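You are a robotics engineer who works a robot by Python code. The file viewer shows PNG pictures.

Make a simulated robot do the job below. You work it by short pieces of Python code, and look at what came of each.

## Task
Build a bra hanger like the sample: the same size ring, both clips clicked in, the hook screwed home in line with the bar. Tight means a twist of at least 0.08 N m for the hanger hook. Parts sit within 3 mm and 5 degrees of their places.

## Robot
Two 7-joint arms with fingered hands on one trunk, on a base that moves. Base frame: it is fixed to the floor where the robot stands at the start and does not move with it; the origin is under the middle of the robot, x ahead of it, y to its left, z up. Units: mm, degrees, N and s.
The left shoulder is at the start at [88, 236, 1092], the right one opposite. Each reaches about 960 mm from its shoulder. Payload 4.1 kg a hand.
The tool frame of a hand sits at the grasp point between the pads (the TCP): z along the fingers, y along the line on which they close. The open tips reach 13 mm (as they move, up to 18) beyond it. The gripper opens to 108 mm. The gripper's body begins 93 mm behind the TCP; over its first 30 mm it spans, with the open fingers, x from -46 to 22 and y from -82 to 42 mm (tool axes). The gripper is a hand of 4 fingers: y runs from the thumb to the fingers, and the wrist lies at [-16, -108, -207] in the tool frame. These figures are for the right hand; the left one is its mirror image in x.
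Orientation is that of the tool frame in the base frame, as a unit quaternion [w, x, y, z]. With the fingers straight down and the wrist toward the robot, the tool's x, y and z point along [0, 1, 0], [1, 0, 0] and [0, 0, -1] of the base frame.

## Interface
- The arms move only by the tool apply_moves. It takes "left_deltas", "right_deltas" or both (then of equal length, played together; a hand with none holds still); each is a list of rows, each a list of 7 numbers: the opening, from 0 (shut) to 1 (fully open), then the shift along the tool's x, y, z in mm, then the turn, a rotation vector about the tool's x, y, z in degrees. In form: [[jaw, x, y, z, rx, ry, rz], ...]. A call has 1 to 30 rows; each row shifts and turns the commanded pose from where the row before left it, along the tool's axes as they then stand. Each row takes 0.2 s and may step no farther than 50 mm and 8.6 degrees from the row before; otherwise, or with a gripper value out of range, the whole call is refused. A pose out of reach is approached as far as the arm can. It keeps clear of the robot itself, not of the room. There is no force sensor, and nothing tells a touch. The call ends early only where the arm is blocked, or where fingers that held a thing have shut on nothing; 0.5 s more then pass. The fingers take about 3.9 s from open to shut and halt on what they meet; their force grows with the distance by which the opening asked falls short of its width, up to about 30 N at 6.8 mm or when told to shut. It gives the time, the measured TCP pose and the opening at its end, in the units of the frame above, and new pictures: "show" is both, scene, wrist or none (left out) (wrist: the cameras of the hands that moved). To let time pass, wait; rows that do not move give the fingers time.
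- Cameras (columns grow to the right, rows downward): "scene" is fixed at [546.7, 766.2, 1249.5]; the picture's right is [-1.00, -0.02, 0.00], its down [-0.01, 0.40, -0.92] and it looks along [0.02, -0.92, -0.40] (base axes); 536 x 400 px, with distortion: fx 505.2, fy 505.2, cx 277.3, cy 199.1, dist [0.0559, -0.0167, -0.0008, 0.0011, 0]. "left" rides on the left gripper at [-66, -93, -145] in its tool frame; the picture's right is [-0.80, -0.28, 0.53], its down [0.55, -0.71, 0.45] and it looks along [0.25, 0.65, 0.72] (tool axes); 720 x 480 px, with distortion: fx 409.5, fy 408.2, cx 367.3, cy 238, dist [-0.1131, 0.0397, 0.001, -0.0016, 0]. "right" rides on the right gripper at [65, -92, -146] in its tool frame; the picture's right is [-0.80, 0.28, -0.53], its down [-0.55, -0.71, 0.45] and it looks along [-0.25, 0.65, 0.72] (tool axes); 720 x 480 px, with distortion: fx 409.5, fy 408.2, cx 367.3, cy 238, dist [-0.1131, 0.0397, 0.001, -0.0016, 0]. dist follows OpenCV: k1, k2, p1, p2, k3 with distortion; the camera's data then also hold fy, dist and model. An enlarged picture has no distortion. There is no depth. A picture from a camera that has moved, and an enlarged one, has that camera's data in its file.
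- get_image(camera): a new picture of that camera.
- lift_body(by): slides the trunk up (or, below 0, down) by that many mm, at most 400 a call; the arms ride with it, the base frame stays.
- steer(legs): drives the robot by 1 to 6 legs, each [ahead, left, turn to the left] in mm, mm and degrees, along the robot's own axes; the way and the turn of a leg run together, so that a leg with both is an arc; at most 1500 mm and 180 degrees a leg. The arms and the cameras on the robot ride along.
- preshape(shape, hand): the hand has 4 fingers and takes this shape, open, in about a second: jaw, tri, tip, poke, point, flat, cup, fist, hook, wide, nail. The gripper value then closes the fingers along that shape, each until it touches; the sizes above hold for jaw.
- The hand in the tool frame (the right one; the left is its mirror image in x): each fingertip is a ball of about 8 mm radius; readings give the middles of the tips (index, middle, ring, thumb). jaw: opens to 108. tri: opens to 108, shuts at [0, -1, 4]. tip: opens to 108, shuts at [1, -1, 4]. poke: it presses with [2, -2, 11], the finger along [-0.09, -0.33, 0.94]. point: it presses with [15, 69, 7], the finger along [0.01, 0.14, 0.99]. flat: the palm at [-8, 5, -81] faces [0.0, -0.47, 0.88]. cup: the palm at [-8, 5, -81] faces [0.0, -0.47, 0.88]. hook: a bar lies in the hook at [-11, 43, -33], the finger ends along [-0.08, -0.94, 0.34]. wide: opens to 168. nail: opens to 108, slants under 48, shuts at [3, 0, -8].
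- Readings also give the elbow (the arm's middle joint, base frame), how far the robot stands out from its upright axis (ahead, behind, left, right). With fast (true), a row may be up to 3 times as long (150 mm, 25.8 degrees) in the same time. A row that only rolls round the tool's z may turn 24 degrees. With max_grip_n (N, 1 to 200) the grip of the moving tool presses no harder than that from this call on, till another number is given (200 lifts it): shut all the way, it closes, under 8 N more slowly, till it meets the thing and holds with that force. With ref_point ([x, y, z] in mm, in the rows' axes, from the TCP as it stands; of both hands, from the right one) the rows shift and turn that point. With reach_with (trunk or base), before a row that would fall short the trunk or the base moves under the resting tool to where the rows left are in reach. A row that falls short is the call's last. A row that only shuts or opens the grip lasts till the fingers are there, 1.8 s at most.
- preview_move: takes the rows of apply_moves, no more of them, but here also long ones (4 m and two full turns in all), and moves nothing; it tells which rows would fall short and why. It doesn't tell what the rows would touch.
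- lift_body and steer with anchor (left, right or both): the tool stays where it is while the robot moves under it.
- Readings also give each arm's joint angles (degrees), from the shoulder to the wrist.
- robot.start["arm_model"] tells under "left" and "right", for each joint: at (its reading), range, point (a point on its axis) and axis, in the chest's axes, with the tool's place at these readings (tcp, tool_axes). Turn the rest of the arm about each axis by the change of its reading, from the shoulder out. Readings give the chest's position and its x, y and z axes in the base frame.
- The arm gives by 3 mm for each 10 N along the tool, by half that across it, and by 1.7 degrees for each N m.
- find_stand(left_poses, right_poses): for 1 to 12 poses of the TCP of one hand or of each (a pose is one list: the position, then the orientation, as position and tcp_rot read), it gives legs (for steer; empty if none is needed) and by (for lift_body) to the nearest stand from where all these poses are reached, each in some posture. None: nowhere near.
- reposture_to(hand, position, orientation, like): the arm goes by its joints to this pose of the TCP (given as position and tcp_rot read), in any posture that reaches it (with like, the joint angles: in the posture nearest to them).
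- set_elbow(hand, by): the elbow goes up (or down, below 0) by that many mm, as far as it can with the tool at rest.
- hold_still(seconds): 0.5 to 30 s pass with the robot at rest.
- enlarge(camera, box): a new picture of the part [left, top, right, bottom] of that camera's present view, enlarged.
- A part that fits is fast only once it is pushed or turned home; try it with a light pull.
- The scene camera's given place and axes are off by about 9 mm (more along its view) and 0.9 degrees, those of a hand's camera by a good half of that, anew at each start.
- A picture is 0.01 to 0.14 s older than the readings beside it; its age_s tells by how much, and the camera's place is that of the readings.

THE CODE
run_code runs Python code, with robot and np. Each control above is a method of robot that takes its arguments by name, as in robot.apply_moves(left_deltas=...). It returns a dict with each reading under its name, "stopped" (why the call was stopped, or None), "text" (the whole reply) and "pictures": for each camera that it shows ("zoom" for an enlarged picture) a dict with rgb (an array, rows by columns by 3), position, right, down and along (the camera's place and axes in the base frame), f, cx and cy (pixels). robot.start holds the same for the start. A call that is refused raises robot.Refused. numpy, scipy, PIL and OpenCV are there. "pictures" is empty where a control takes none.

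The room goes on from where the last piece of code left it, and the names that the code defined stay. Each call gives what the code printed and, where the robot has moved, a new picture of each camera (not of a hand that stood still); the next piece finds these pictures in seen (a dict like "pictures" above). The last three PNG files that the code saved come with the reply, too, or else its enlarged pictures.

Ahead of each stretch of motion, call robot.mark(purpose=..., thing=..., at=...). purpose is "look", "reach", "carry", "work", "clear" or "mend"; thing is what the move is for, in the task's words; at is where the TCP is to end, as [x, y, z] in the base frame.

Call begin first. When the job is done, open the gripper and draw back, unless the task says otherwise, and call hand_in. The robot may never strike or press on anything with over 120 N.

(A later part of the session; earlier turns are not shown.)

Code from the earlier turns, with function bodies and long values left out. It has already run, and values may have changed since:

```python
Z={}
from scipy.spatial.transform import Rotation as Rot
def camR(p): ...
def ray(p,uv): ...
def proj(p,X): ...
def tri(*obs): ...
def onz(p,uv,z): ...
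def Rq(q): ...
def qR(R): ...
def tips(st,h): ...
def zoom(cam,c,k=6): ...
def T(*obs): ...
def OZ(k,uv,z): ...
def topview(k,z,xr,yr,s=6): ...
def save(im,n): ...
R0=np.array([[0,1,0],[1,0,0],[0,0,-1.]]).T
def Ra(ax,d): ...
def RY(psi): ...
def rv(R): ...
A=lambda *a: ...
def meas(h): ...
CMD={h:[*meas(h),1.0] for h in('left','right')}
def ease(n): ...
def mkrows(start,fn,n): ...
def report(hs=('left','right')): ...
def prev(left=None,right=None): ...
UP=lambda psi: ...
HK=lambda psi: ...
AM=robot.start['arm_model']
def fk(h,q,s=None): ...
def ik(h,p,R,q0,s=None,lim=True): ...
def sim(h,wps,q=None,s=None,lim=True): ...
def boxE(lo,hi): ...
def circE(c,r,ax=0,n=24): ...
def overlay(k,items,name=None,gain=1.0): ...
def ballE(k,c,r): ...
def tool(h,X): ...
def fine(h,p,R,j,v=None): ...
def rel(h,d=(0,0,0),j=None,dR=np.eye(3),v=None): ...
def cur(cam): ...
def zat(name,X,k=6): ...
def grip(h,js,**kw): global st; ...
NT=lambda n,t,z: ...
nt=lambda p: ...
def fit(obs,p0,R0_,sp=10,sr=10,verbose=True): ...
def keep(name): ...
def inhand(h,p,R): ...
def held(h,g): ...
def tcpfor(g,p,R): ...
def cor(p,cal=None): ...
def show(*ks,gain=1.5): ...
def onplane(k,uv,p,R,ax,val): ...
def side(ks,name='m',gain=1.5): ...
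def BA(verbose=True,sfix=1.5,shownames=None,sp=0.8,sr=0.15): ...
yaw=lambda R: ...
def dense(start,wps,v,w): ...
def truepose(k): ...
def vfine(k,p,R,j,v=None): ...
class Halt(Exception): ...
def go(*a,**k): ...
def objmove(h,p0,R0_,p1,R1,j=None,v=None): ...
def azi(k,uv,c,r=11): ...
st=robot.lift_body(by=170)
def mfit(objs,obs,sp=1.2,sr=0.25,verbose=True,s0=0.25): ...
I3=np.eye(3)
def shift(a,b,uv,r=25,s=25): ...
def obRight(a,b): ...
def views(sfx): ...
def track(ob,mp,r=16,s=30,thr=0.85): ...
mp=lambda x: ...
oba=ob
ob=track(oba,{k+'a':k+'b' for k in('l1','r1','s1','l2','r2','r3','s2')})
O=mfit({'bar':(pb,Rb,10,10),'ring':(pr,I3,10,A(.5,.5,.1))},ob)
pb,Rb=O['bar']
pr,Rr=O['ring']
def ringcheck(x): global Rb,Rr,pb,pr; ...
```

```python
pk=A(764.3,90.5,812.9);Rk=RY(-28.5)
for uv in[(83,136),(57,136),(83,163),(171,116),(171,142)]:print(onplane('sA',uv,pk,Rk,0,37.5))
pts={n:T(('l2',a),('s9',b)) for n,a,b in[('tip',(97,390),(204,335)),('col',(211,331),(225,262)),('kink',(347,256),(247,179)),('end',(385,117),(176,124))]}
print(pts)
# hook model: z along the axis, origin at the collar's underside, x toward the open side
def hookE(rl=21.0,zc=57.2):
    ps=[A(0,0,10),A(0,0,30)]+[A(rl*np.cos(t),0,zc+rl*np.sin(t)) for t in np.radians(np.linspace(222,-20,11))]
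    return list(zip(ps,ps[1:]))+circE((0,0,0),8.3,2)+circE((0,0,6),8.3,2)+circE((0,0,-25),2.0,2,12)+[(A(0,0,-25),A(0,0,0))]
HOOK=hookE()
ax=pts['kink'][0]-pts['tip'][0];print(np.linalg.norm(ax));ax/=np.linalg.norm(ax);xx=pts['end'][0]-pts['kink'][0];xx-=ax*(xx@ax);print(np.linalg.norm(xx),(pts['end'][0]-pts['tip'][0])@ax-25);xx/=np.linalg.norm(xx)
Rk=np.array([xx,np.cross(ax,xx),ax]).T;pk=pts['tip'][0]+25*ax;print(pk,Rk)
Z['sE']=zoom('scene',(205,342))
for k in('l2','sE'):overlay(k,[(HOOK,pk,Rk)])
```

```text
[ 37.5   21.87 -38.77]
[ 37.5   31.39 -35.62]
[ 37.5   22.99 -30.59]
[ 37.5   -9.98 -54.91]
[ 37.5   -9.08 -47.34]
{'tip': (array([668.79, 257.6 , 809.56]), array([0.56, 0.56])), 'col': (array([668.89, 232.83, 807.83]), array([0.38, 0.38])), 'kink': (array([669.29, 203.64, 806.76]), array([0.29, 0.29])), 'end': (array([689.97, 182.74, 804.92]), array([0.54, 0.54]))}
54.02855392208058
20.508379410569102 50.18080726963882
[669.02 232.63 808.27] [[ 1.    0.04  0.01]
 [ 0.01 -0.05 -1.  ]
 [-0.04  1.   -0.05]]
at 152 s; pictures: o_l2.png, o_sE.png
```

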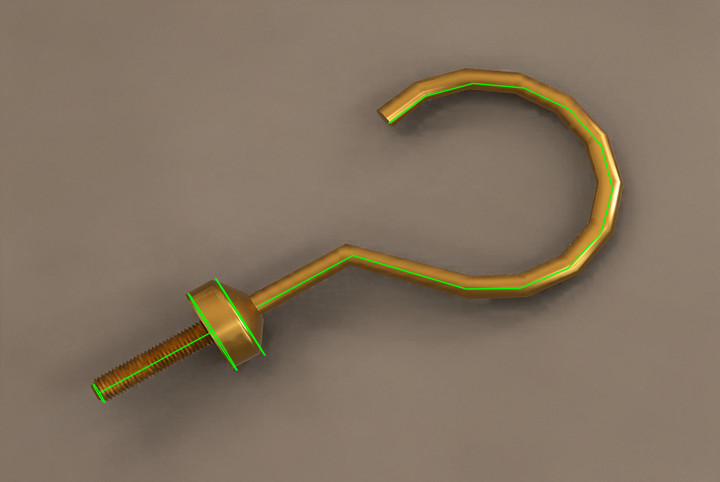

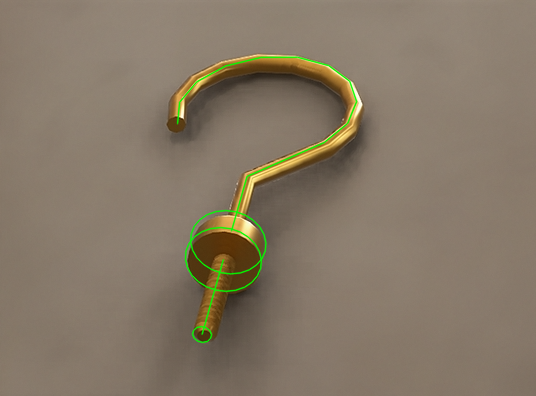

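```python
def hookE(rl=21.0,zc=57.2):
    ps=[A(0,0,10),A(0,0,29.3)]+[A(rl*np.cos(t),0,zc+rl*np.sin(t)) for t in np.radians(np.linspace(222,-20,11))]
    return list(zip(ps,ps[1:]))+circE((0,0,0),8,2)+circE((0,0,6),8,2)+circE((0,0,-25),2.0,2,12)+[(A(0,0,-25),A(0,0,0))]
HOOK=hookE()
TH=36;Rpick=Ra('x',TH)@R0
gc=pk+Rk@A(0,0,3);tpk=A(gc[0],gc[1],809.4)-Rpick@A(-0.7,-0.5,3.5);print(tpk)
HK=lambda psi:Ra('z',psi)@Ra('x',TH-93)@R0
q=sim('left',[(A(700,200,1060),RY(-20)),(A(690,230,900),Ra('x',25)@R0),(tpk,Rpick)]);print(fk('left',q)[2])
for Hn in(A(625,-20,1006),A(615,-100,1006)):
    print(Hn)
    sim('left',[(A(690,230,1060),RY(0)),(Hn+A(0,0,30),HK(25)),(Hn+A(0,0,30),HK(-45)),(Hn+A(0,0,30),HK(-75)),(Hn+A(0,0,100),RY(-60)),(Hn+A(0,0,100),RY(15)),(Hn+A(0,0,100),RY(-75)),(Hn+A(0,0,100),RY(-165))],q)
```

```text
[669.55 228.14 812.64]
[ 700.  200. 1060.] [ 62.  58. -54. 110.  58. -69.  45.] err 0.0 elbow [ 369.  495. 1206.] wrist [ 604.  252. 1267.]
[690. 230. 900.] [ 53.  43. -69. 101.  22. -89.  62.] err 0.0 elbow [ 382.  432. 1106.] wrist [ 582.  157. 1094.]
[669.55 228.14 812.64] [ 49.  35. -77.  91.  10. -91.  62.] err 0.0 elbow [ 373.  394. 1054.] wrist [561. 120. 990.]
[[  71.7   166.3  1251.63]
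 [  88.    237.67 1258.7 ]
 [ 170.06  292.95 1200.2 ]
 [ 373.36  394.13 1054.45]
 [ 434.17  314.89 1007.98]
 [ 561.37  119.55  989.61]
 [ 594.39  145.37  954.1 ]]
[ 625.  -20. 1006.]
[ 690.  230. 1060.] [ 59.  58. -54. 114.  49. -80.  65.] err 0.0 elbow [ 363.  500. 1197.] wrist [ 582.  246. 1267.]
[ 625.  -20. 1036.] [ 43.  36. -62. 122.  -1. -69. 135.] err 0.0 elbow [ 352.  408. 1037.] wrist [ 450.  100. 1135.]
[ 625.  -20. 1036.] [ 58.  39. -47.  88. 115. -55.  16.] err 0.1 elbow [ 411.  402. 1128.] wrist [ 677.  185. 1135.]
[ 625.  -20. 1036.] [ 71.  21. -45.  49. 125. -93. -15.] err 0.0 elbow [ 462.  272. 1167.] wrist [ 773.  132. 1135.]
[ 625.  -20. 1106.] [ 67.  35. -47. 110.  69. -78.  20.] err 0.0 elbow [ 443.  363. 1176.] wrist [ 585.   82. 1313.]
[ 625.  -20. 1106.] [  74.   25.  -58.  110.   44. -115.   97.] err 0.0 elbow [ 466.  282. 1189.] wrist [ 516.  -32. 1313.]
[ 625.  -20. 1106.] [ 71.  37. -49. 105.  82. -73.   2.] err 0.0 elbow [ 447.  369. 1202.] wrist [ 613.   89. 1313.]
[ 625.  -20. 1106.] [  87.   18.  -52.   59.  115. -115.  -96.] err 0.0 elbow [ 477.  216. 1266.] wrist [ 734.   -8. 1313.]
[ 615. -100. 1006.]
[ 690.  230. 1060.] [ 59.  58. -54. 114.  49. -80.  65.] err 0.0 elbow [ 363.  500. 1197.] wrist [ 582.  246. 1267.]
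[ 615. -100. 1036.] [ 48.  25. -67. 117.  -4. -75. 138.] err 0.0 elbow [ 382.  336. 1032.] wrist [ 440.   20. 1135.]
[ 615. -100. 1036.] [ 62.  32. -52.  88. 109. -49.  23.] err 0.1 elbow [ 431.  355. 1129.] wrist [ 667.  105. 1135.]
[ 615. -100. 1036.] [ 74.  14. -47.  45. 124. -88. -14.] err 0.1 elbow [ 465.  217. 1175.] wrist [ 763.   52. 1135.]
[ 615. -100. 1106.] [ 72.  26. -51. 105.  65. -77.  25.] err 0.0 elbow [ 462.  299. 1184.] wrist [ 575.    2. 1313.]
[ 615. -100. 1106.] [  79.   15.  -61.  101.   44. -115.  101.] err 0.0 elbow [ 470.  209. 1201.] wrist [ 506. -112. 1313.]
[ 615. -100. 1106.] [ 75.  28. -53. 100.  78. -72.   7.] err 0.0 elbow [ 466.  306. 1208.] wrist [ 603.    9. 1313.]
[ 615. -100. 1106.] [  91.    6.  -49.   47.  110. -115.  -97.] err 0.0 elbow [ 465.  134. 1272.] wrist [ 724.  -88. 1313.]
at 152 s; pictures: none, as the robot has not moved
```

```python
Z['sF']=zoom('scene',(350,205),3.5);pts=fk('right',st['right_joint angles'])[2];print(pts)
tabE=[(A(408,-218,800.3),A(503,294,800.3))]
overlay('sF',[ballE('sF',pts[5],60),ballE('sF',pts[5],3),ballE('sF',pts[6],3),([(pts[5],A(pts[5][0],pts[5][1],800.3)),(pts[4],pts[5])]+tabE,np.zeros(3),I3)],gain=1.3)
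o=prev(right=[rel('right',(-2,-80,12))])
sim('right',[(meas('right')[0]+A(-2,-80,12),meas('right')[1])])
```

```text
[[  71.7  -165.   1251.7 ]
 [  85.69 -237.12 1256.54]
 [ 157.85 -286.59 1182.14]
 [ 333.55 -373.69  996.72]
 [ 382.38 -298.2   932.89]
 [ 412.14  -71.59  884.06]
 [ 456.03  -72.79  917.19]]
every row is in reach
right fingertips at the last pose, as now bent (base frame): [[623.0, -132.0, 1022.0], [623.0, -150.0, 1022.0], [620.0, -168.0, 1022.0], [621.0, -139.0, 985.0]]
[ 620.7 -140.3 1003.5] [ 39.  41. -83.  92. -82. -92. 127.] err 0.0 elbow [ 316. -441. 1026.] wrist [ 414. -153.  895.]
at 152 s; pictures: scene, o_sF.png
```

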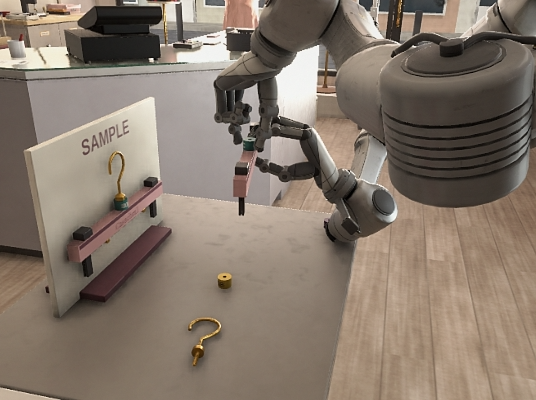

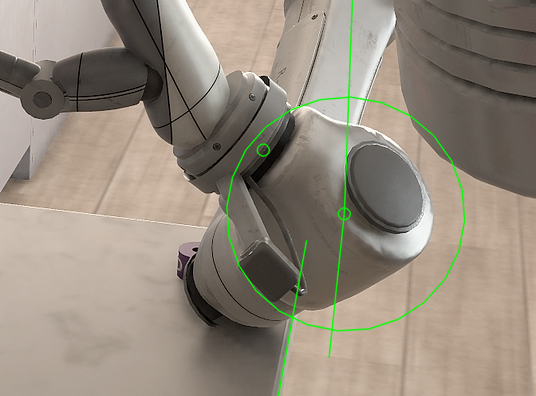

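```python
for uv in[(215,326),(262,327),(182,285)]:print([onplane('sF',uv,np.zeros(3),I3,1,y) for y in(-50,-72,-100,-140)])
def axes(h,q):
    m=AM[h];R=np.eye(3);out=[]
    for i in range(7):
        a=np.array(m['axis'][i]);out.append(R@a);R=R@Rot.from_rotvec(a/np.linalg.norm(a)*np.radians(q[i]-m['at'][i])).as_matrix()
    return np.array(out)
print(axes('right',st['right_joint angles'])[4:]);print(axes('left',q)[4:])
a=axes('right',st['right_joint angles']);d=pts[5]-pts[4];print(d-a[4]*(d@a[4]))
```

```text
[array([475.56, -50.  , 827.49]), array([473.41, -72.  , 815.89]), array([ 470.68, -100.  ,  801.11]), array([ 466.78, -140.  ,  780.01])]
[array([451.46, -50.  , 828.  ]), array([448.65, -72.  , 816.4 ]), array([ 445.08, -100.  ,  801.65]), array([ 439.98, -140.  ,  780.57])]
[array([493.9, -50. , 850.3]), array([492.25, -72.  , 839.32]), array([ 490.16, -100.  ,  825.34]), array([ 487.17, -140.  ,  805.37])]
[[ 0.28  0.86 -0.42]
 [-0.51  0.5   0.69]
 [ 0.8  -0.02  0.61]]
[[-0.36  0.89  0.28]
 [-0.7  -0.06 -0.71]
 [-0.6  -0.47  0.64]]
[-33.76  32.91  45.07]
at 152 s; pictures: none, as the robot has not moved
```

```python
robot.mark(purpose='carry',thing='bar',at=[622,-115,1038])
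st=robot.lift_body(by=45)
if st['stopped']: print(st['text']); raise Halt()
for h in CMD: CMD[h][0]=CMD[h][0]+A(0,0,45)
report()
Z['r1e']=zoom('right',(320,240),4);Z['sG']=zoom('scene',(350,190),3.5);show('r1e','sG');print(shift('r1d','r1e',(385,185))[0]-A(385,185))
```

```text
left at [ 626.9  -17.5 1064.7] err [ 3.47 -1.65 -1.16] rot err [ 0.26 -0.01 -0.2 ] w 34.4 tips [[0.4, 24.3, 4.0], [10.5, -4.8, -51.1], [26.7, -6.6, -60.2], [2.7, -24.7, 2.9]] q [65.4, 37.5, -62.5, 113.9, 49.6, -72.0, 47.1]
right at [ 622.1  -59.9 1035.3] err [-0.28 -0.2  -0.47] rot err [-0.26  0.04  0.01] w 25.4 tips [[9.2, 19.4, 2.3], [-8.6, 20.2, 2.6], [-26.1, 21.1, -0.2], [0.0, -16.9, 1.9]] q [40.1, 29.9, -83.2, 85.6, -82.8, -92.8, 122.3]
t 153.3 stopped None
[-0.06  0.  ]
at 153 s; pictures: scene, right, left, o_r1e.png, o_sG.png
```

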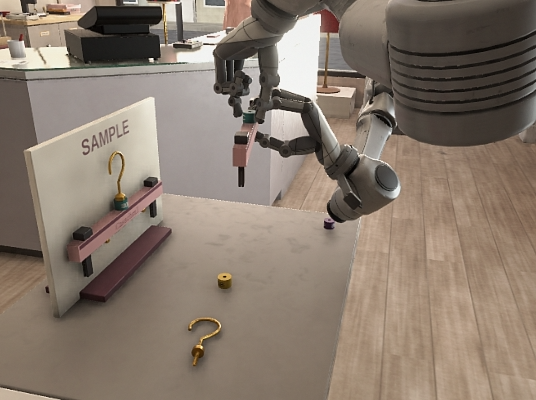

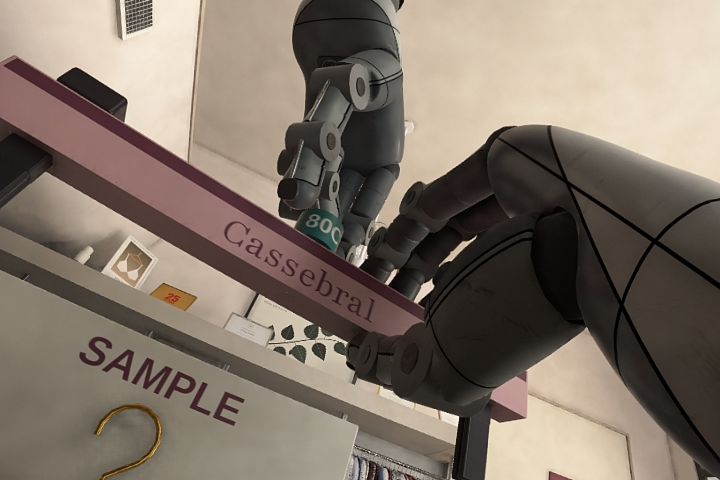

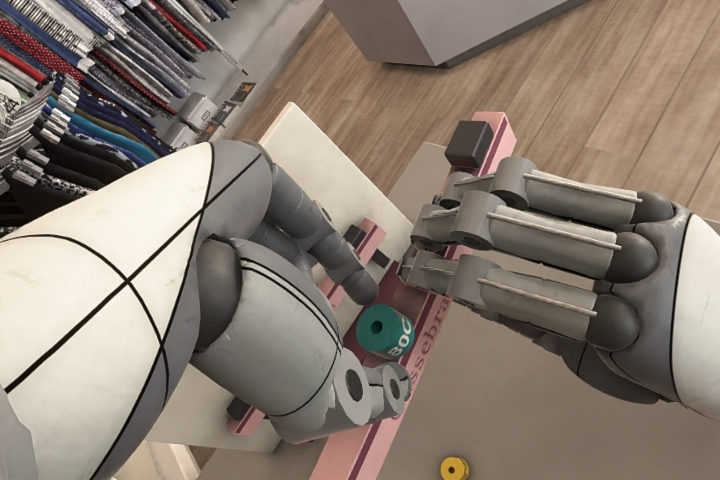

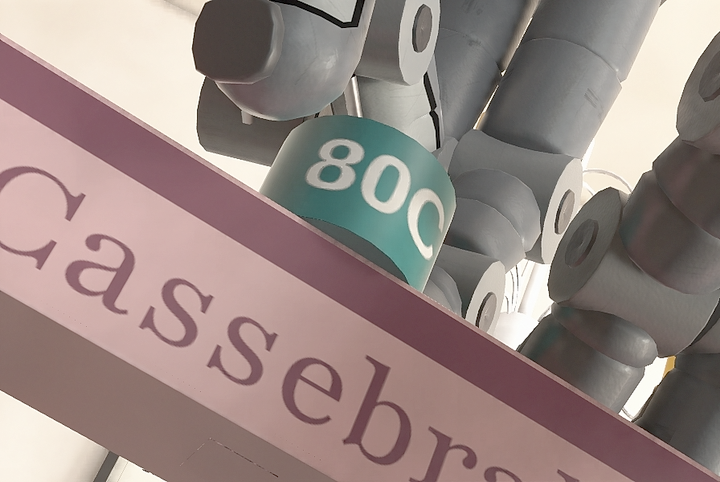

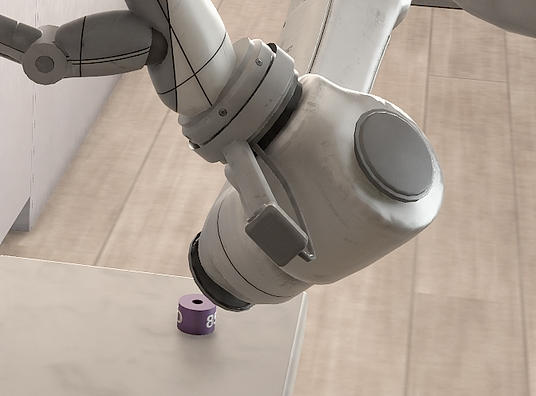

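```python
robot.mark(purpose='reach',thing='hook',at=[float(x) for x in tpk])
WL=[rel('left',(0,0,30),v=10),(A(690,190,1088),RY(-15),0.3),(A(685,245,940),Ra('x',14)@R0,0.29),(tpk+A(0,0,22),Rpick,0.28,24)]
WR=[rel('right',(0,-0.01,0),v=0.01/4),rel('right',(0,-55,0),v=5),rel('right',(0,-55.01,0),v=0.01/6)]
o=prev(left=WL)
assert 'every row is in reach' in o['text']
go(left=WL,right=WR)
zat('lU',gc,3.5);zat('sH',gc+A(0,0,10),5);Z['r1f']=zoom('right',(320,240),4);print('ring shift',shift('r1d','r1f',(385,185))[0]-A(385,185))
for k in('lU','sH'):overlay(k,[(HOOK,pk,Rk)]+[ballE(k,tips(st,'left')[i],7.5) for i in(0,3)],gain=1.3)
```

```text
every row is in reach
left fingertips at the last pose, as now bent (base frame): [[697.0, 229.0, 831.0], [669.0, 204.0, 881.0], [666.0, 213.0, 899.0], [648.0, 230.0, 833.0]]
left at [672.6 227.3 833.5] err [ 3.05 -0.84 -1.14] rot err [-0.1  -0.15 -0.05] w 31.2 tips [[-0.4, 23.9, 4.0], [8.7, -4.1, -50.6], [26.7, -6.6, -60.2], [0.3, -23.5, 2.7]] q [49.8, 34.5, -81.0, 88.4, 10.8, -87.9, 66.3]
right at [ 622.6 -115.6 1036.7] err [ 0.22 -0.89  0.93] rot err [-0.15  0.04 -0.1 ] w 25.3 tips [[9.2, 19.4, 2.3], [-9.9, 20.5, 3.3], [-25.7, 21.1, -0.3], [0.0, -16.9, 1.9]] q [38.4, 37.1, -82.2, 89.0, -83.4, -92.0, 126.1]
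t 158.3 stopped None
ring shift [ 1.07 -0.57]
at 158 s; pictures: scene, right, left, o_lU.png, o_sH.png
```

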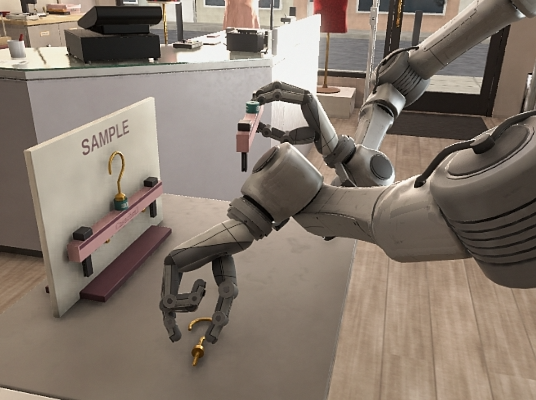

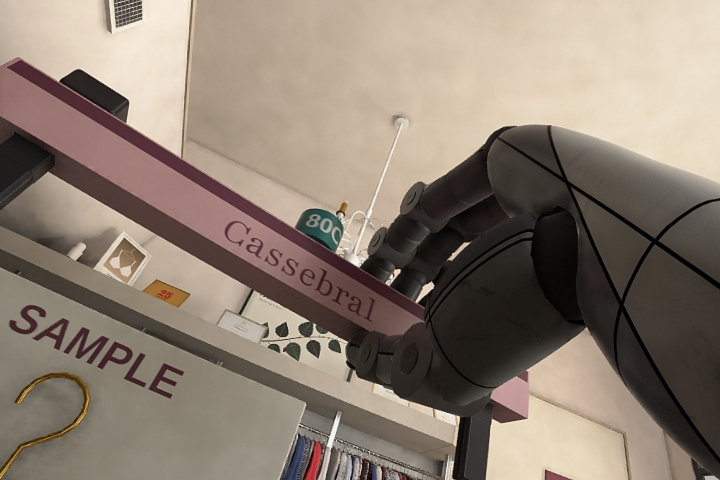

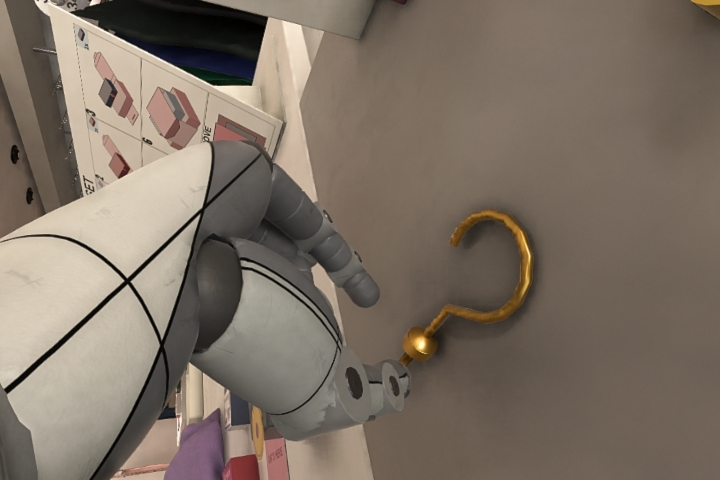

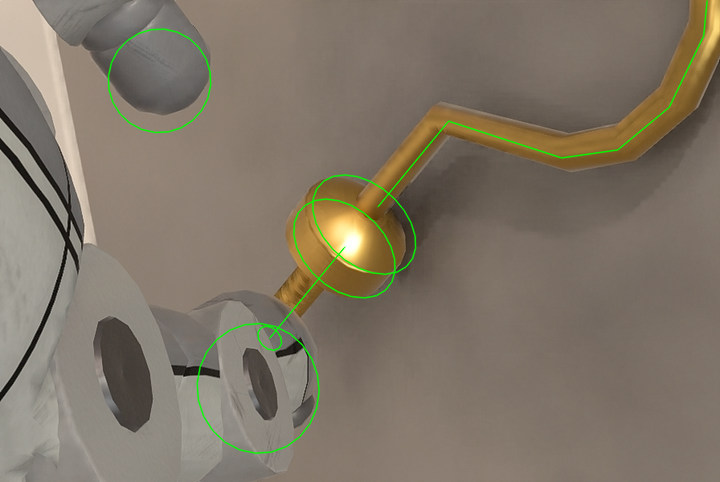

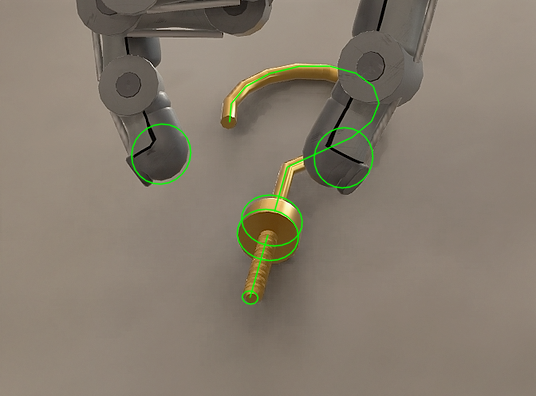

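```python
Z['lV']=zoom('left',(460,290),2.8);show('lV')
KINK=(0,0,29.3);END=(21*np.cos(np.radians(-20)),0,57.2+21*np.sin(np.radians(-20)));TIP=(0,0,-25)
ob=[('k','lU',(442,116),KINK),('k','lU',(346,237),(0,0,3)),('k','sH',(250,298),TIP),('k','sH',(268,236),(0,0,0)),('k','sH',(228,122),END),('k','s9',(247,179),KINK),('k','s9',(204,335),TIP),('k','s9',(225,262),(0,0,0)),('k','l2',(97,390),TIP),('k','l2',(347,256),KINK),('k','l2',(385,117),END),('k','l2',(211,331),(0,0,0)),
('i','lU',(162,67),(0,0,0)),('i','sH',(160,152),(0,0,0)),('t','lU',(256,349),(0,0,0)),('t','sH',(335,154),(0,0,0))]
tp=tips(st,'left')
O=mfit({'k':(pk,Rk,A(2,2,.3),1),'i':(tp[0],I3,4,.1),'t':(tp[3],I3,4,.1)},ob);pk,Rk=O['k']
print(tool('left',O['i'][0]),tool('left',O['t'][0]),(O['i'][0]+O['t'][0])/2-(pk+Rk@A(0,0,3)),truepose('lU')[0]-tpk)
```

```text
k p [668.58 233.22 808.33] rot [93.13  1.55 -0.04] z axis [ 0.02 -1.   -0.05] sd [0.54 0.71 0.28 0.28 0.76 0.18]
i p [696.89 227.86 829.26] rot [0. 0. 0.] z axis [ 0. -0.  1.] sd [0.58 0.77 0.38 0.1  0.1  0.1 ]
t p [651.73 226.84 830.59] rot [-0.  0.  0.] z axis [0. 0. 1.] sd [0.55 0.8  0.37 0.1  0.1  0.1 ]
left [ 0.17  0.23  0.4  -0.12 -0.01  0.03]
left [ 0.56  0.93 -0.07  0.04  0.06 -0.05]
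scene [-0.12 -0.05  0.06  0.   -0.   -0.  ]
res [-0.17  0.37  0.17 -0.41  0.3   0.07  0.08 -0.04  0.16  0.02 -0.17  0.12 -0.1   0.11 -0.21 -0.29  0.03  0.3   0.07 -0.38  0.    0.43 -0.09 -0.35 -0.1  -0.11
  0.11  0.1   0.12  0.19 -0.2  -0.11]
[-2.06 24.28  3.82] [ -2.06 -20.87   2.03] [ 5.68 -2.88 21.76] [ 2.24 -0.57 20.13]
at 158 s; pictures: o_lV.png
```

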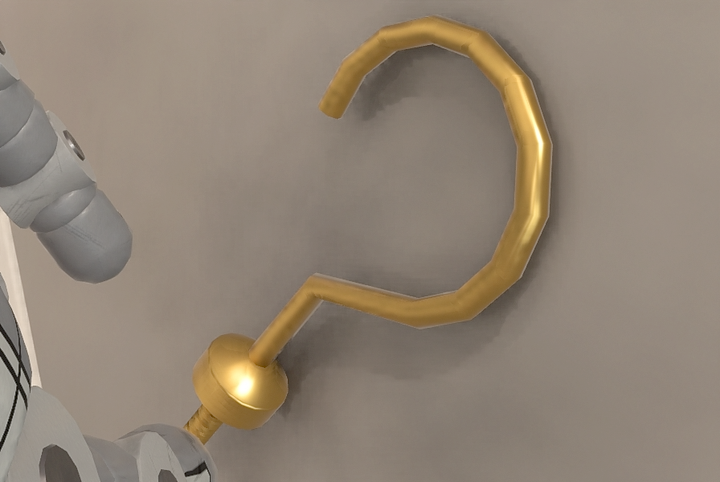

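```python
go(left=[rel('left',(-5.3,2.9,-11)),rel('left',(-5.3,2.9,-20.2))],v=5)
gc=pk+Rk@A(0,0,3)
zat('lW',gc,4.5);zat('sI',gc+A(0,0,3),6)
for k in('lW','sI'):overlay(k,[],gain=1.4)
```

```text
left at [666.8 230.1 812.5] err [ 2.55 -0.94 -1.94] rot err [-0.1  -0.15 -0.05] w 31.2 tips [[-0.4, 23.9, 4.0], [8.7, -4.1, -50.6], [26.7, -6.6, -60.2], [0.3, -23.5, 2.7]] q [48.2, 34.0, -81.6, 86.9, 9.2, -86.4, 67.2]
t 160.0 stopped None
at 160 s; pictures: scene, left, o_lW.png, o_sI.png
```

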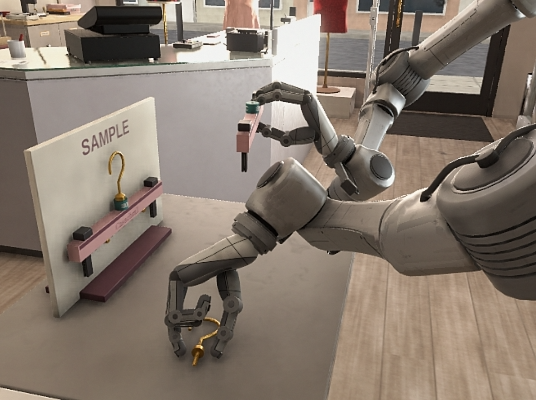

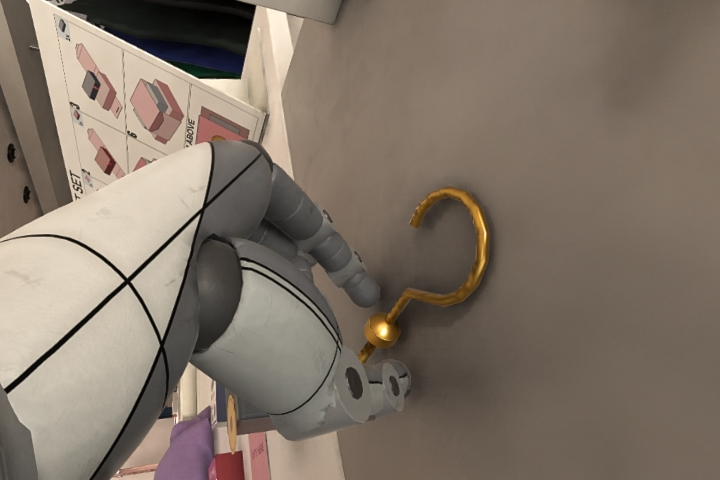

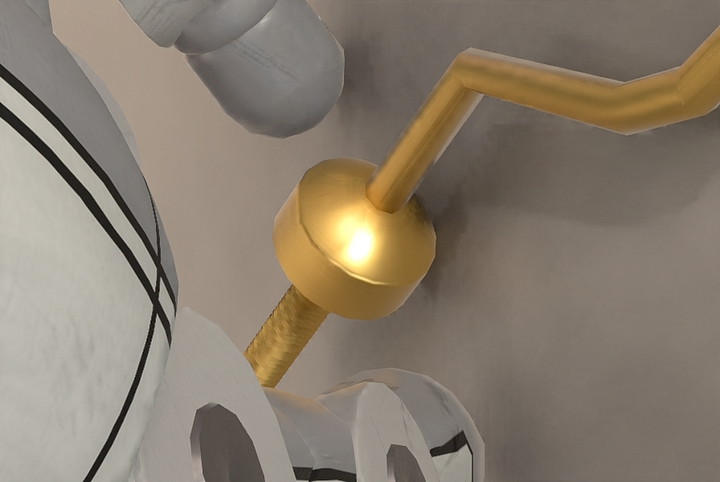

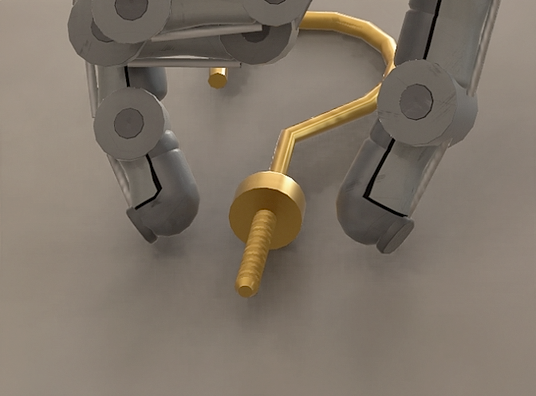

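```python
ob=[('k','lW',(470,68),KINK),('k','lW',(355,239),(0,0,3)),('k','sI',(245,291),TIP),('k','sI',(266,217),(0,0,0)),('k','sI',(217,79),END),('k','sI',(287,135),KINK),
('i','lW',(283,76),(0,0,0)),('i','sI',(167,204),(0,0,0)),('t','lW',(392,456),(0,0,0)),('t','sI',(374,208),(0,0,0))]
tp=tips(st,'left')
O=mfit({'k':(pk,Rk,.3,.3),'i':(tp[0],I3,4,.1),'t':(tp[3],I3,4,.1)},ob);pk,Rk=O['k']
print((O['i'][0]-pk)@Rk,(O['t'][0]-pk)@Rk,(tp[[0,3]]-pk)@Rk)
overlay('lW',[ballE('lW',O['i'][0],7),ballE('lW',O['t'][0],8.4)],gain=1.4)
```

```text
k p [668.54 233.24 808.33] rot [92.99  1.59  0.16] z axis [ 0.02 -1.   -0.05] sd [0.27 0.28 0.28 0.21 0.29 0.18]
i p [690.41 231.77 809.15] rot [0. 0. 0.] z axis [ 0. -0.  1.] sd [0.35 0.41 0.38 0.1  0.1  0.1 ]
t p [645.19 232.29 811.34] rot [ 0.  0. -0.] z axis [ 0. -0.  1.] sd [0.34 0.44 0.38 0.1  0.1  0.1 ]
left [ 0.03  0.45 -0.16  0.06  0.01 -0.08]
scene [-0.16 -0.02  0.08 -0.   -0.01  0.  ]
res [-0.23  0.27  0.06 -0.49  0.12  0.01 -0.09 -0.16  0.12  0.23  0.08  0.04 -0.03 -0.04  0.04  0.04  0.2   0.28 -0.31 -0.17]
[21.82  1.25  1.83] [-23.41   2.68   0.35] [[ 22.13   1.18   1.51]
 [-25.28   1.75   0.7 ]]
at 160 s; pictures: o_lW.png
```

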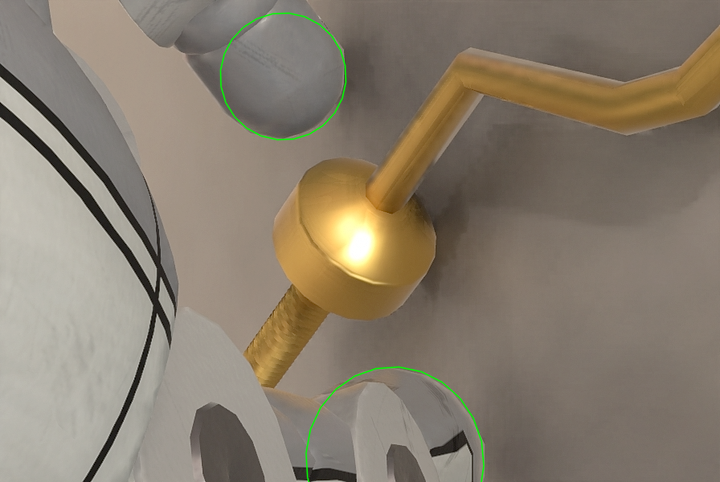

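```python
go(left=[rel('left',(0,-1.5,-0.4),j=0.19)],n=4,max_grip_n=3)
zat('lX',gc,4.5);zat('sJ',gc+A(0,0,3),6)
for k in('lX','sJ'):overlay(k,[],gain=1.4)
print((tips(st,'left')[[0,3]]-pk)@Rk)
```

```text
left at [667.2 229.  814.2] err [ 2.95 -0.54  0.16] rot err [-0.26 -0.15 -0.05] w 22.4 tips [[-1.1, 17.3, 3.8], [8.7, -4.1, -50.6], [26.7, -6.6, -60.2], [0.5, -19.1, 3.1]] q [48.2, 33.9, -81.6, 86.8, 9.2, -86.5, 67.2]
t 161.5 stopped None
[[ 15.87   2.6    3.11]
 [-20.52   3.36   1.43]]
at 162 s; pictures: scene, left, o_lX.png, o_sJ.png
```

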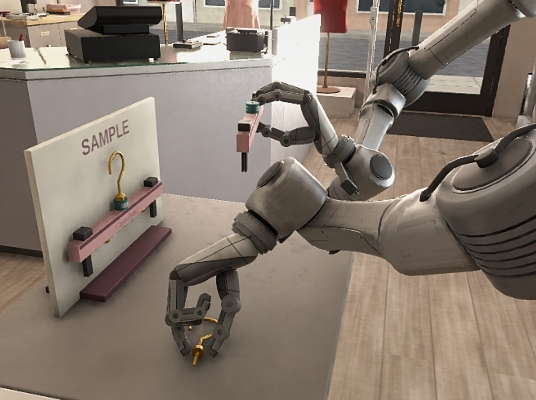

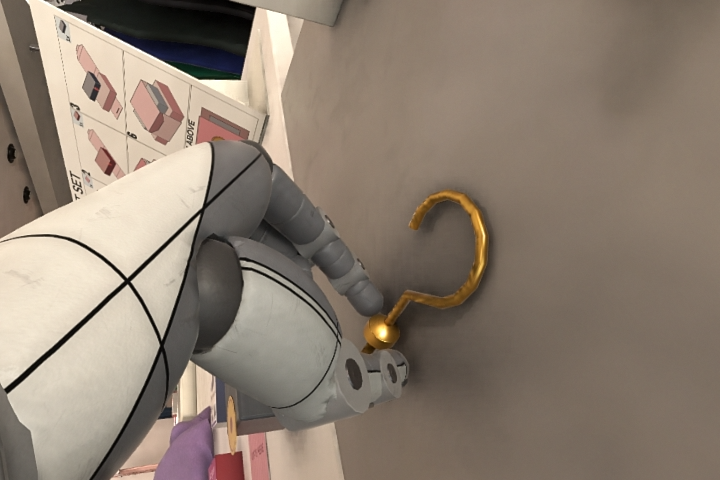

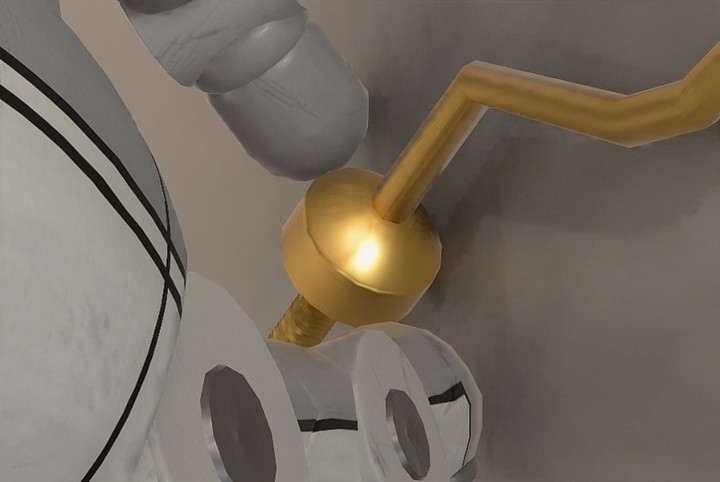

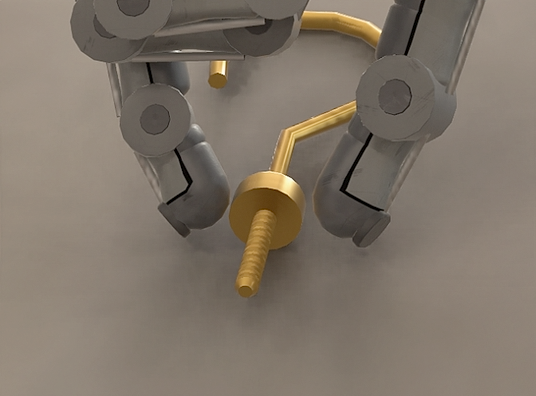

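```python
ob=[('k','lX',(475,81),KINK),('k','lX',(361,249),(0,0,3)),('k','sJ',(245,291),TIP),('k','sJ',(266,217),(0,0,0)),('k','sJ',(217,79),END),('k','sJ',(287,135),KINK),
('i','lX',(307,119),(0,0,0)),('i','sJ',(197,198),(0,0,0)),('t','lX',(391,410),(0,0,0)),('t','sJ',(350,202),(0,0,0))]
tp=tips(st,'left')
O=mfit({'k':(pk,Rk,.3,.3),'i':(tp[0],I3,4,.1),'t':(tp[3],I3,4,.1)},ob);pk,Rk=O['k']
print((O['i'][0]-pk)@Rk,(O['t'][0]-pk)@Rk)
```

```text
k p [668.45 233.23 808.34] rot [92.93  1.55  0.25] z axis [ 0.02 -1.   -0.05] sd [0.27 0.28 0.28 0.21 0.29 0.18]
i p [684.25 229.73 809.62] rot [-0.  0.  0.] z axis [0. 0. 1.] sd [0.35 0.42 0.38 0.1  0.1  0.1 ]
t p [650.33 230.63 811.15] rot [ 0. -0. -0.] z axis [-0. -0.  1.] sd [0.34 0.44 0.37 0.1  0.1  0.1 ]
left [-0.28 -0.22  0.98  0.12  0.02 -0.03]
scene [-0.07 -0.04  0.03  0.   -0.    0.  ]
res [-0.22  0.22  0.11 -0.38  0.12  0.04 -0.1  -0.15  0.06  0.18  0.04  0.02  0.08  0.1  -0.1  -0.08  0.03  0.05 -0.04 -0.03]
[15.71  1.69  3.73] [-18.21   2.67   2.1 ]
at 162 s; pictures: none, as the robot has not moved
```

```python
go(left=[rel('left',(0.3,0,-1.0))],n=1)
grip('left',[0.0],max_grip_n=10)
zat('lY',gc+A(0,-15,0),3);zat('sK',gc+A(0,0,3),6)
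for k in('lY','sK'):overlay(k,[(HOOK,pk,Rk)],gain=1.4)
```

```text
left at [667.2 229.  814.1] err [ 2.65 -0.54  1.06] rot err [-0.26 -0.15 -0.05] w 21.9 tips [[-0.8, 18.2, 3.7], [8.7, -4.1, -50.6], [26.7, -6.6, -60.2], [0.5, -19.1, 3.1]] q [48.2, 33.9, -81.6, 86.8, 9.2, -86.5, 67.2]
t 162.2 stopped None
left at [667.2 228.8 814.1] err [ 2.65 -0.74  1.06] rot err [-0.1  -0.15 -0.05] w 11.6 tips [[-0.6, 13.6, 4.7], [9.2, -2.9, -55.7], [26.8, -6.0, -64.5], [-0.5, -12.8, 2.5]] q [48.2, 33.9, -81.6, 86.7, 9.2, -86.5, 67.2]
t 163.5 stopped None
at 164 s; pictures: scene, left, o_lY.png, o_sK.png
```

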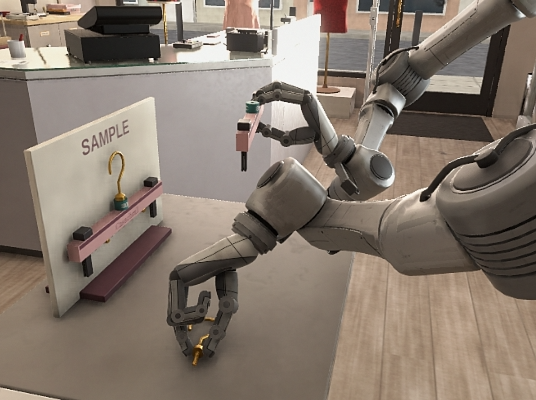

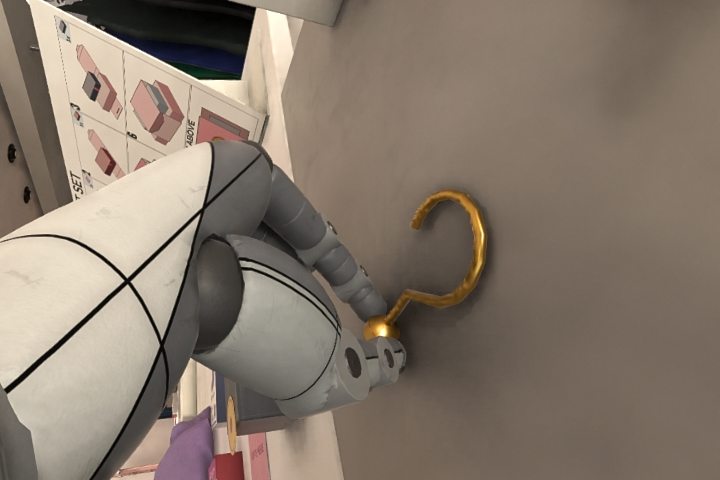

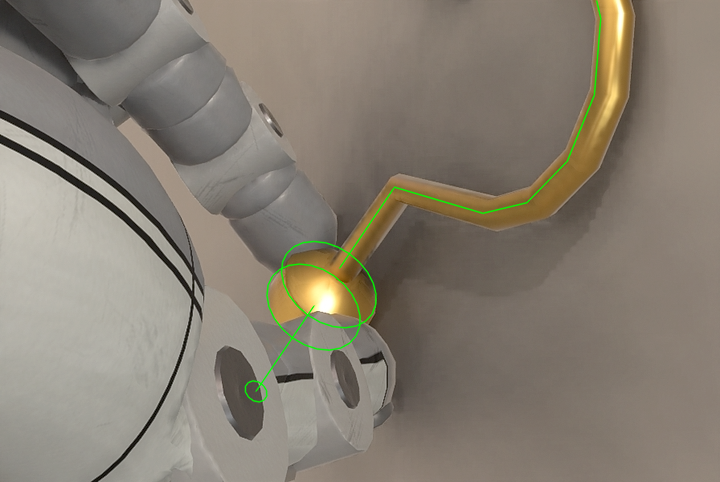

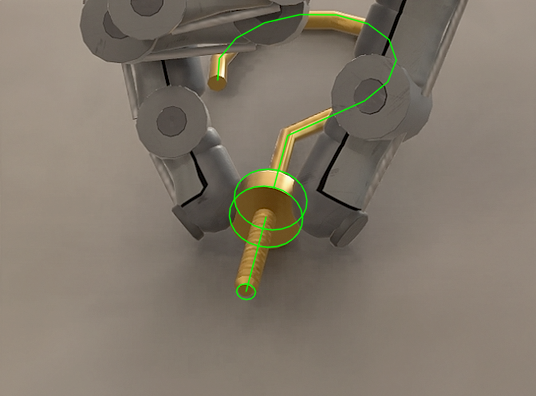

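```python
ghook=inhand('left',pk,Rk);print(ghook)
robot.mark(purpose='carry',thing='hook',at=[625,-73,1080])
Z['lZ']=zoom('left',(425,275),2.6)
go(left=[rel('left',(1,4,24))],v=6)
Z['lZ2']=zoom('left',(425,275),2.6);zat('sL',gc+A(0,0,24),5);show('lZ','lZ2','sL')
```

```text
(array([0.21, 1.23, 7.27]), array([[ 0.01,  0.54, -0.84],
       [ 1.  ,  0.02,  0.02],
       [ 0.03, -0.84, -0.54]]))
left at [668.6 232.  836.9] err [ 3.05 -1.54 -0.14] rot err [ 0.18 -0.23 -0.08] w 11.5 tips [[-0.6, 13.6, 4.7], [8.7, -2.2, -63.0], [27.0, -5.7, -71.1], [-0.5, -12.8, 2.5]] q [49.1, 35.5, -80.2, 90.0, 10.2, -88.8, 65.5]
t 165.2 stopped None
at 165 s; pictures: scene, left, o_lZ.png, o_lZ2.png, o_sL.png
```

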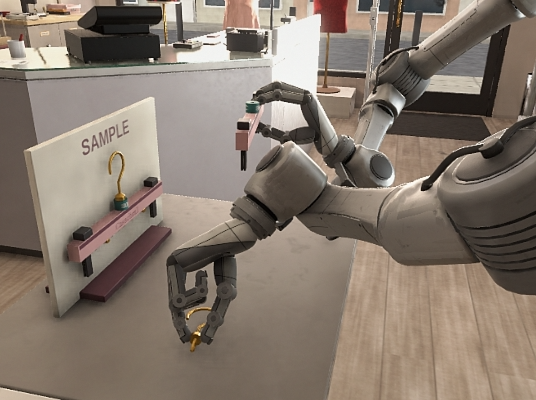

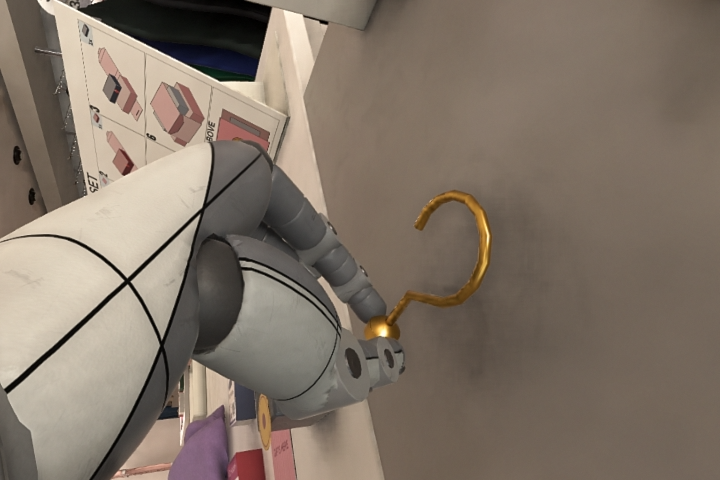

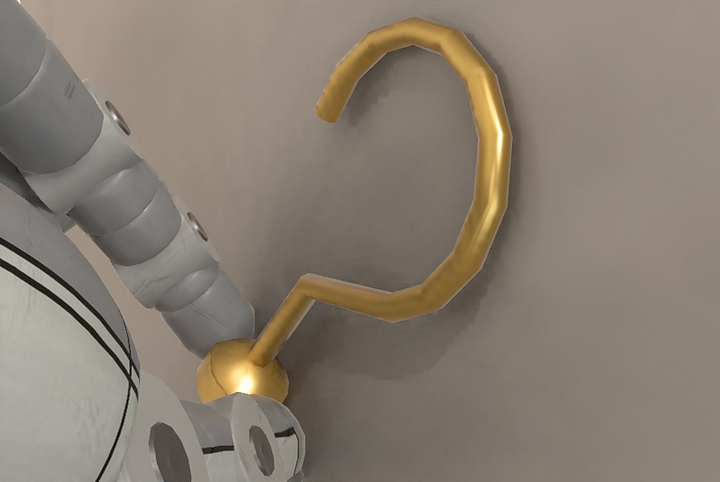

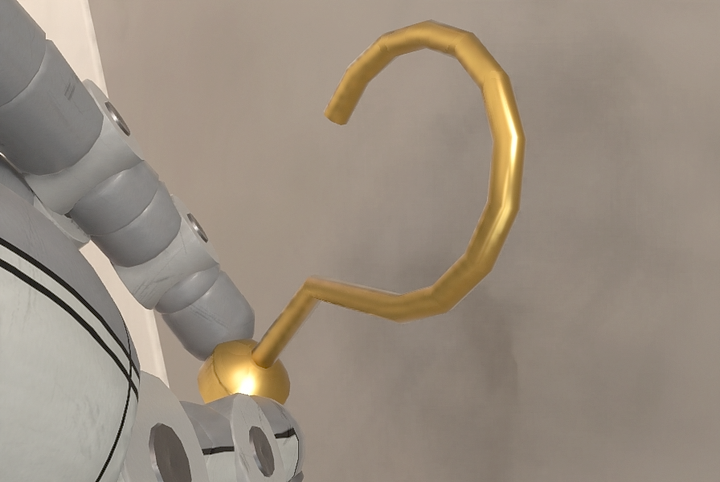

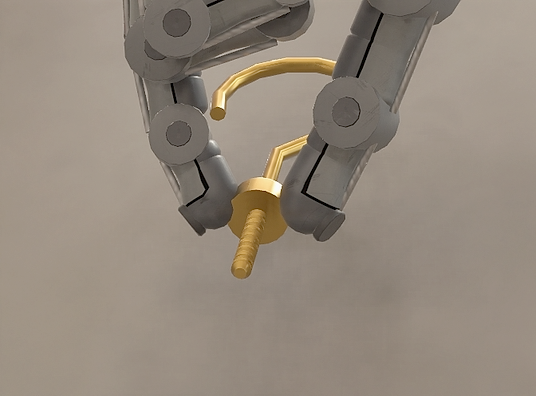

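```python
ghook=(ghook[0],meas('left')[1].T@Ra('x',1.5)@meas('left')[1]@ghook[1])
H=A(625.5,-74,1049.5)
p,R=tcpfor(ghook,H+A(0,0,16+25+14),Ra('z',20));print(p)
off=CMD['left'][0]-meas('left')[0]
WL=[(A(680,238,950),Ra('x',-2)@R0,0),(A(668,165,1100),Ra('x',-48)@R0,0),(p+off+A(6,35,8),R,0),(p+off,R,0,12)]
o=prev(left=WL)
assert 'every row is in reach' in o['text']
go(left=WL,v=26,w=6)
pk,Rk=held('left',ghook)
Z['l1g']=zoom('left',(410,295),2.2);Z['r1g']=zoom('right',(320,240),4);zat('r4g',pk+A(0,0,12),2.5);zat('s1g',pk+A(0,0,10),3.8);show('l1g','r4g','s1g')
```

```text
[ 622.09  -68.78 1108.44]
every row is in reach
left fingertips at the last pose, as now bent (base frame): [[635.0, -68.0, 1107.0], [598.0, -16.0, 1133.0], [590.0, -1.0, 1122.0], [610.0, -76.0, 1106.0]]
left at [ 620.7  -67.8 1110. ] err [ 1.66 -0.56  1.42] rot err [0.04 0.03 0.17] w 11.5 tips [[-0.6, 13.6, 4.7], [8.7, -2.2, -63.0], [27.0, -5.7, -71.1], [-0.5, -12.8, 2.5]] q [36.2, 19.6, -48.5, 120.7, -1.0, -72.8, 113.9]
t 170.9 stopped None
at 171 s; pictures: scene, left, o_l1g.png, o_r4g.png, o_s1g.png
```

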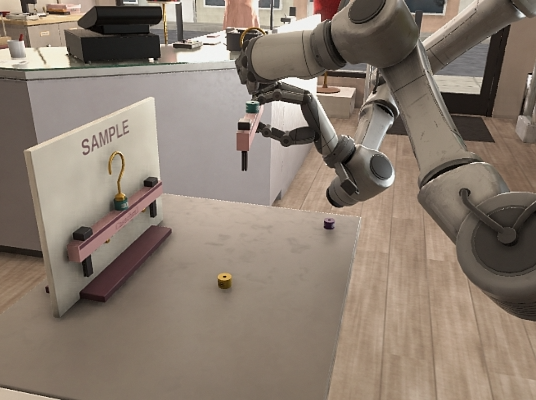

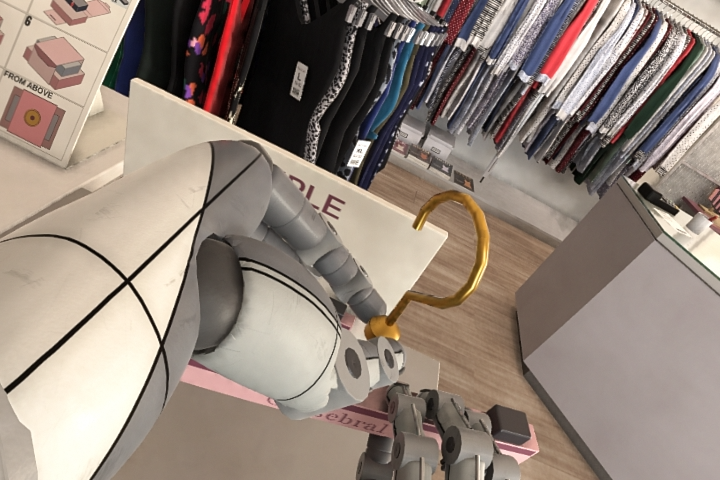

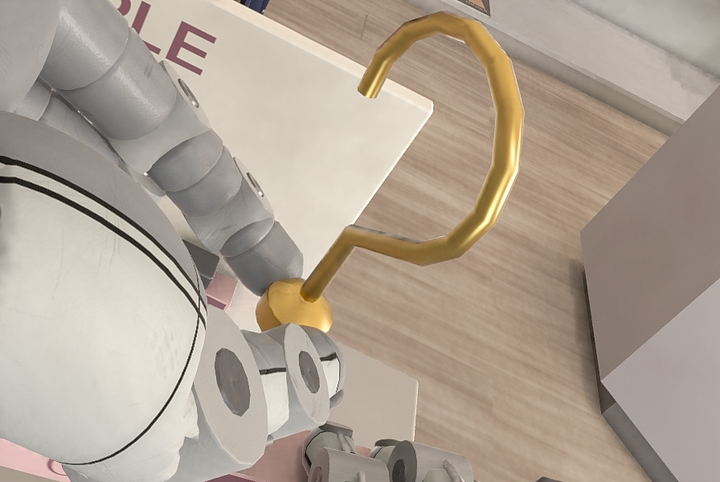

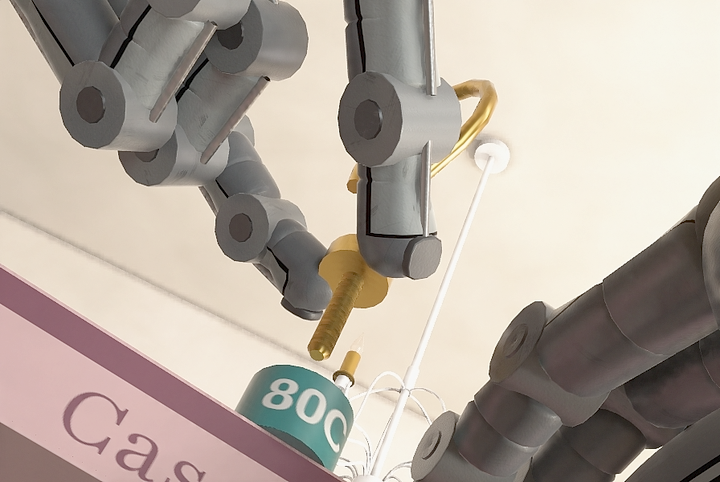

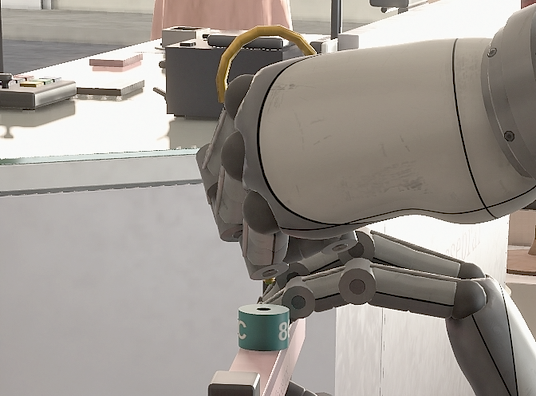

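```python
Z['s2g']=zoom('scene',(252,103),9);Z['r5g']=zoom('right',(335,205),4.5);Z['l2g']=zoom('left',(500,440),6);Z['s3g']=zoom('scene',(247,135),6);Z['r2g']=zoom('right',(70,110),4);Z['r3g']=zoom('right',(500,410),6);Z['l3g']=zoom('left',(290,405),3)
show('s2g','r5g','l2g')
```

```text
at 171 s; pictures: o_s2g.png, o_r5g.png, o_l2g.png
```

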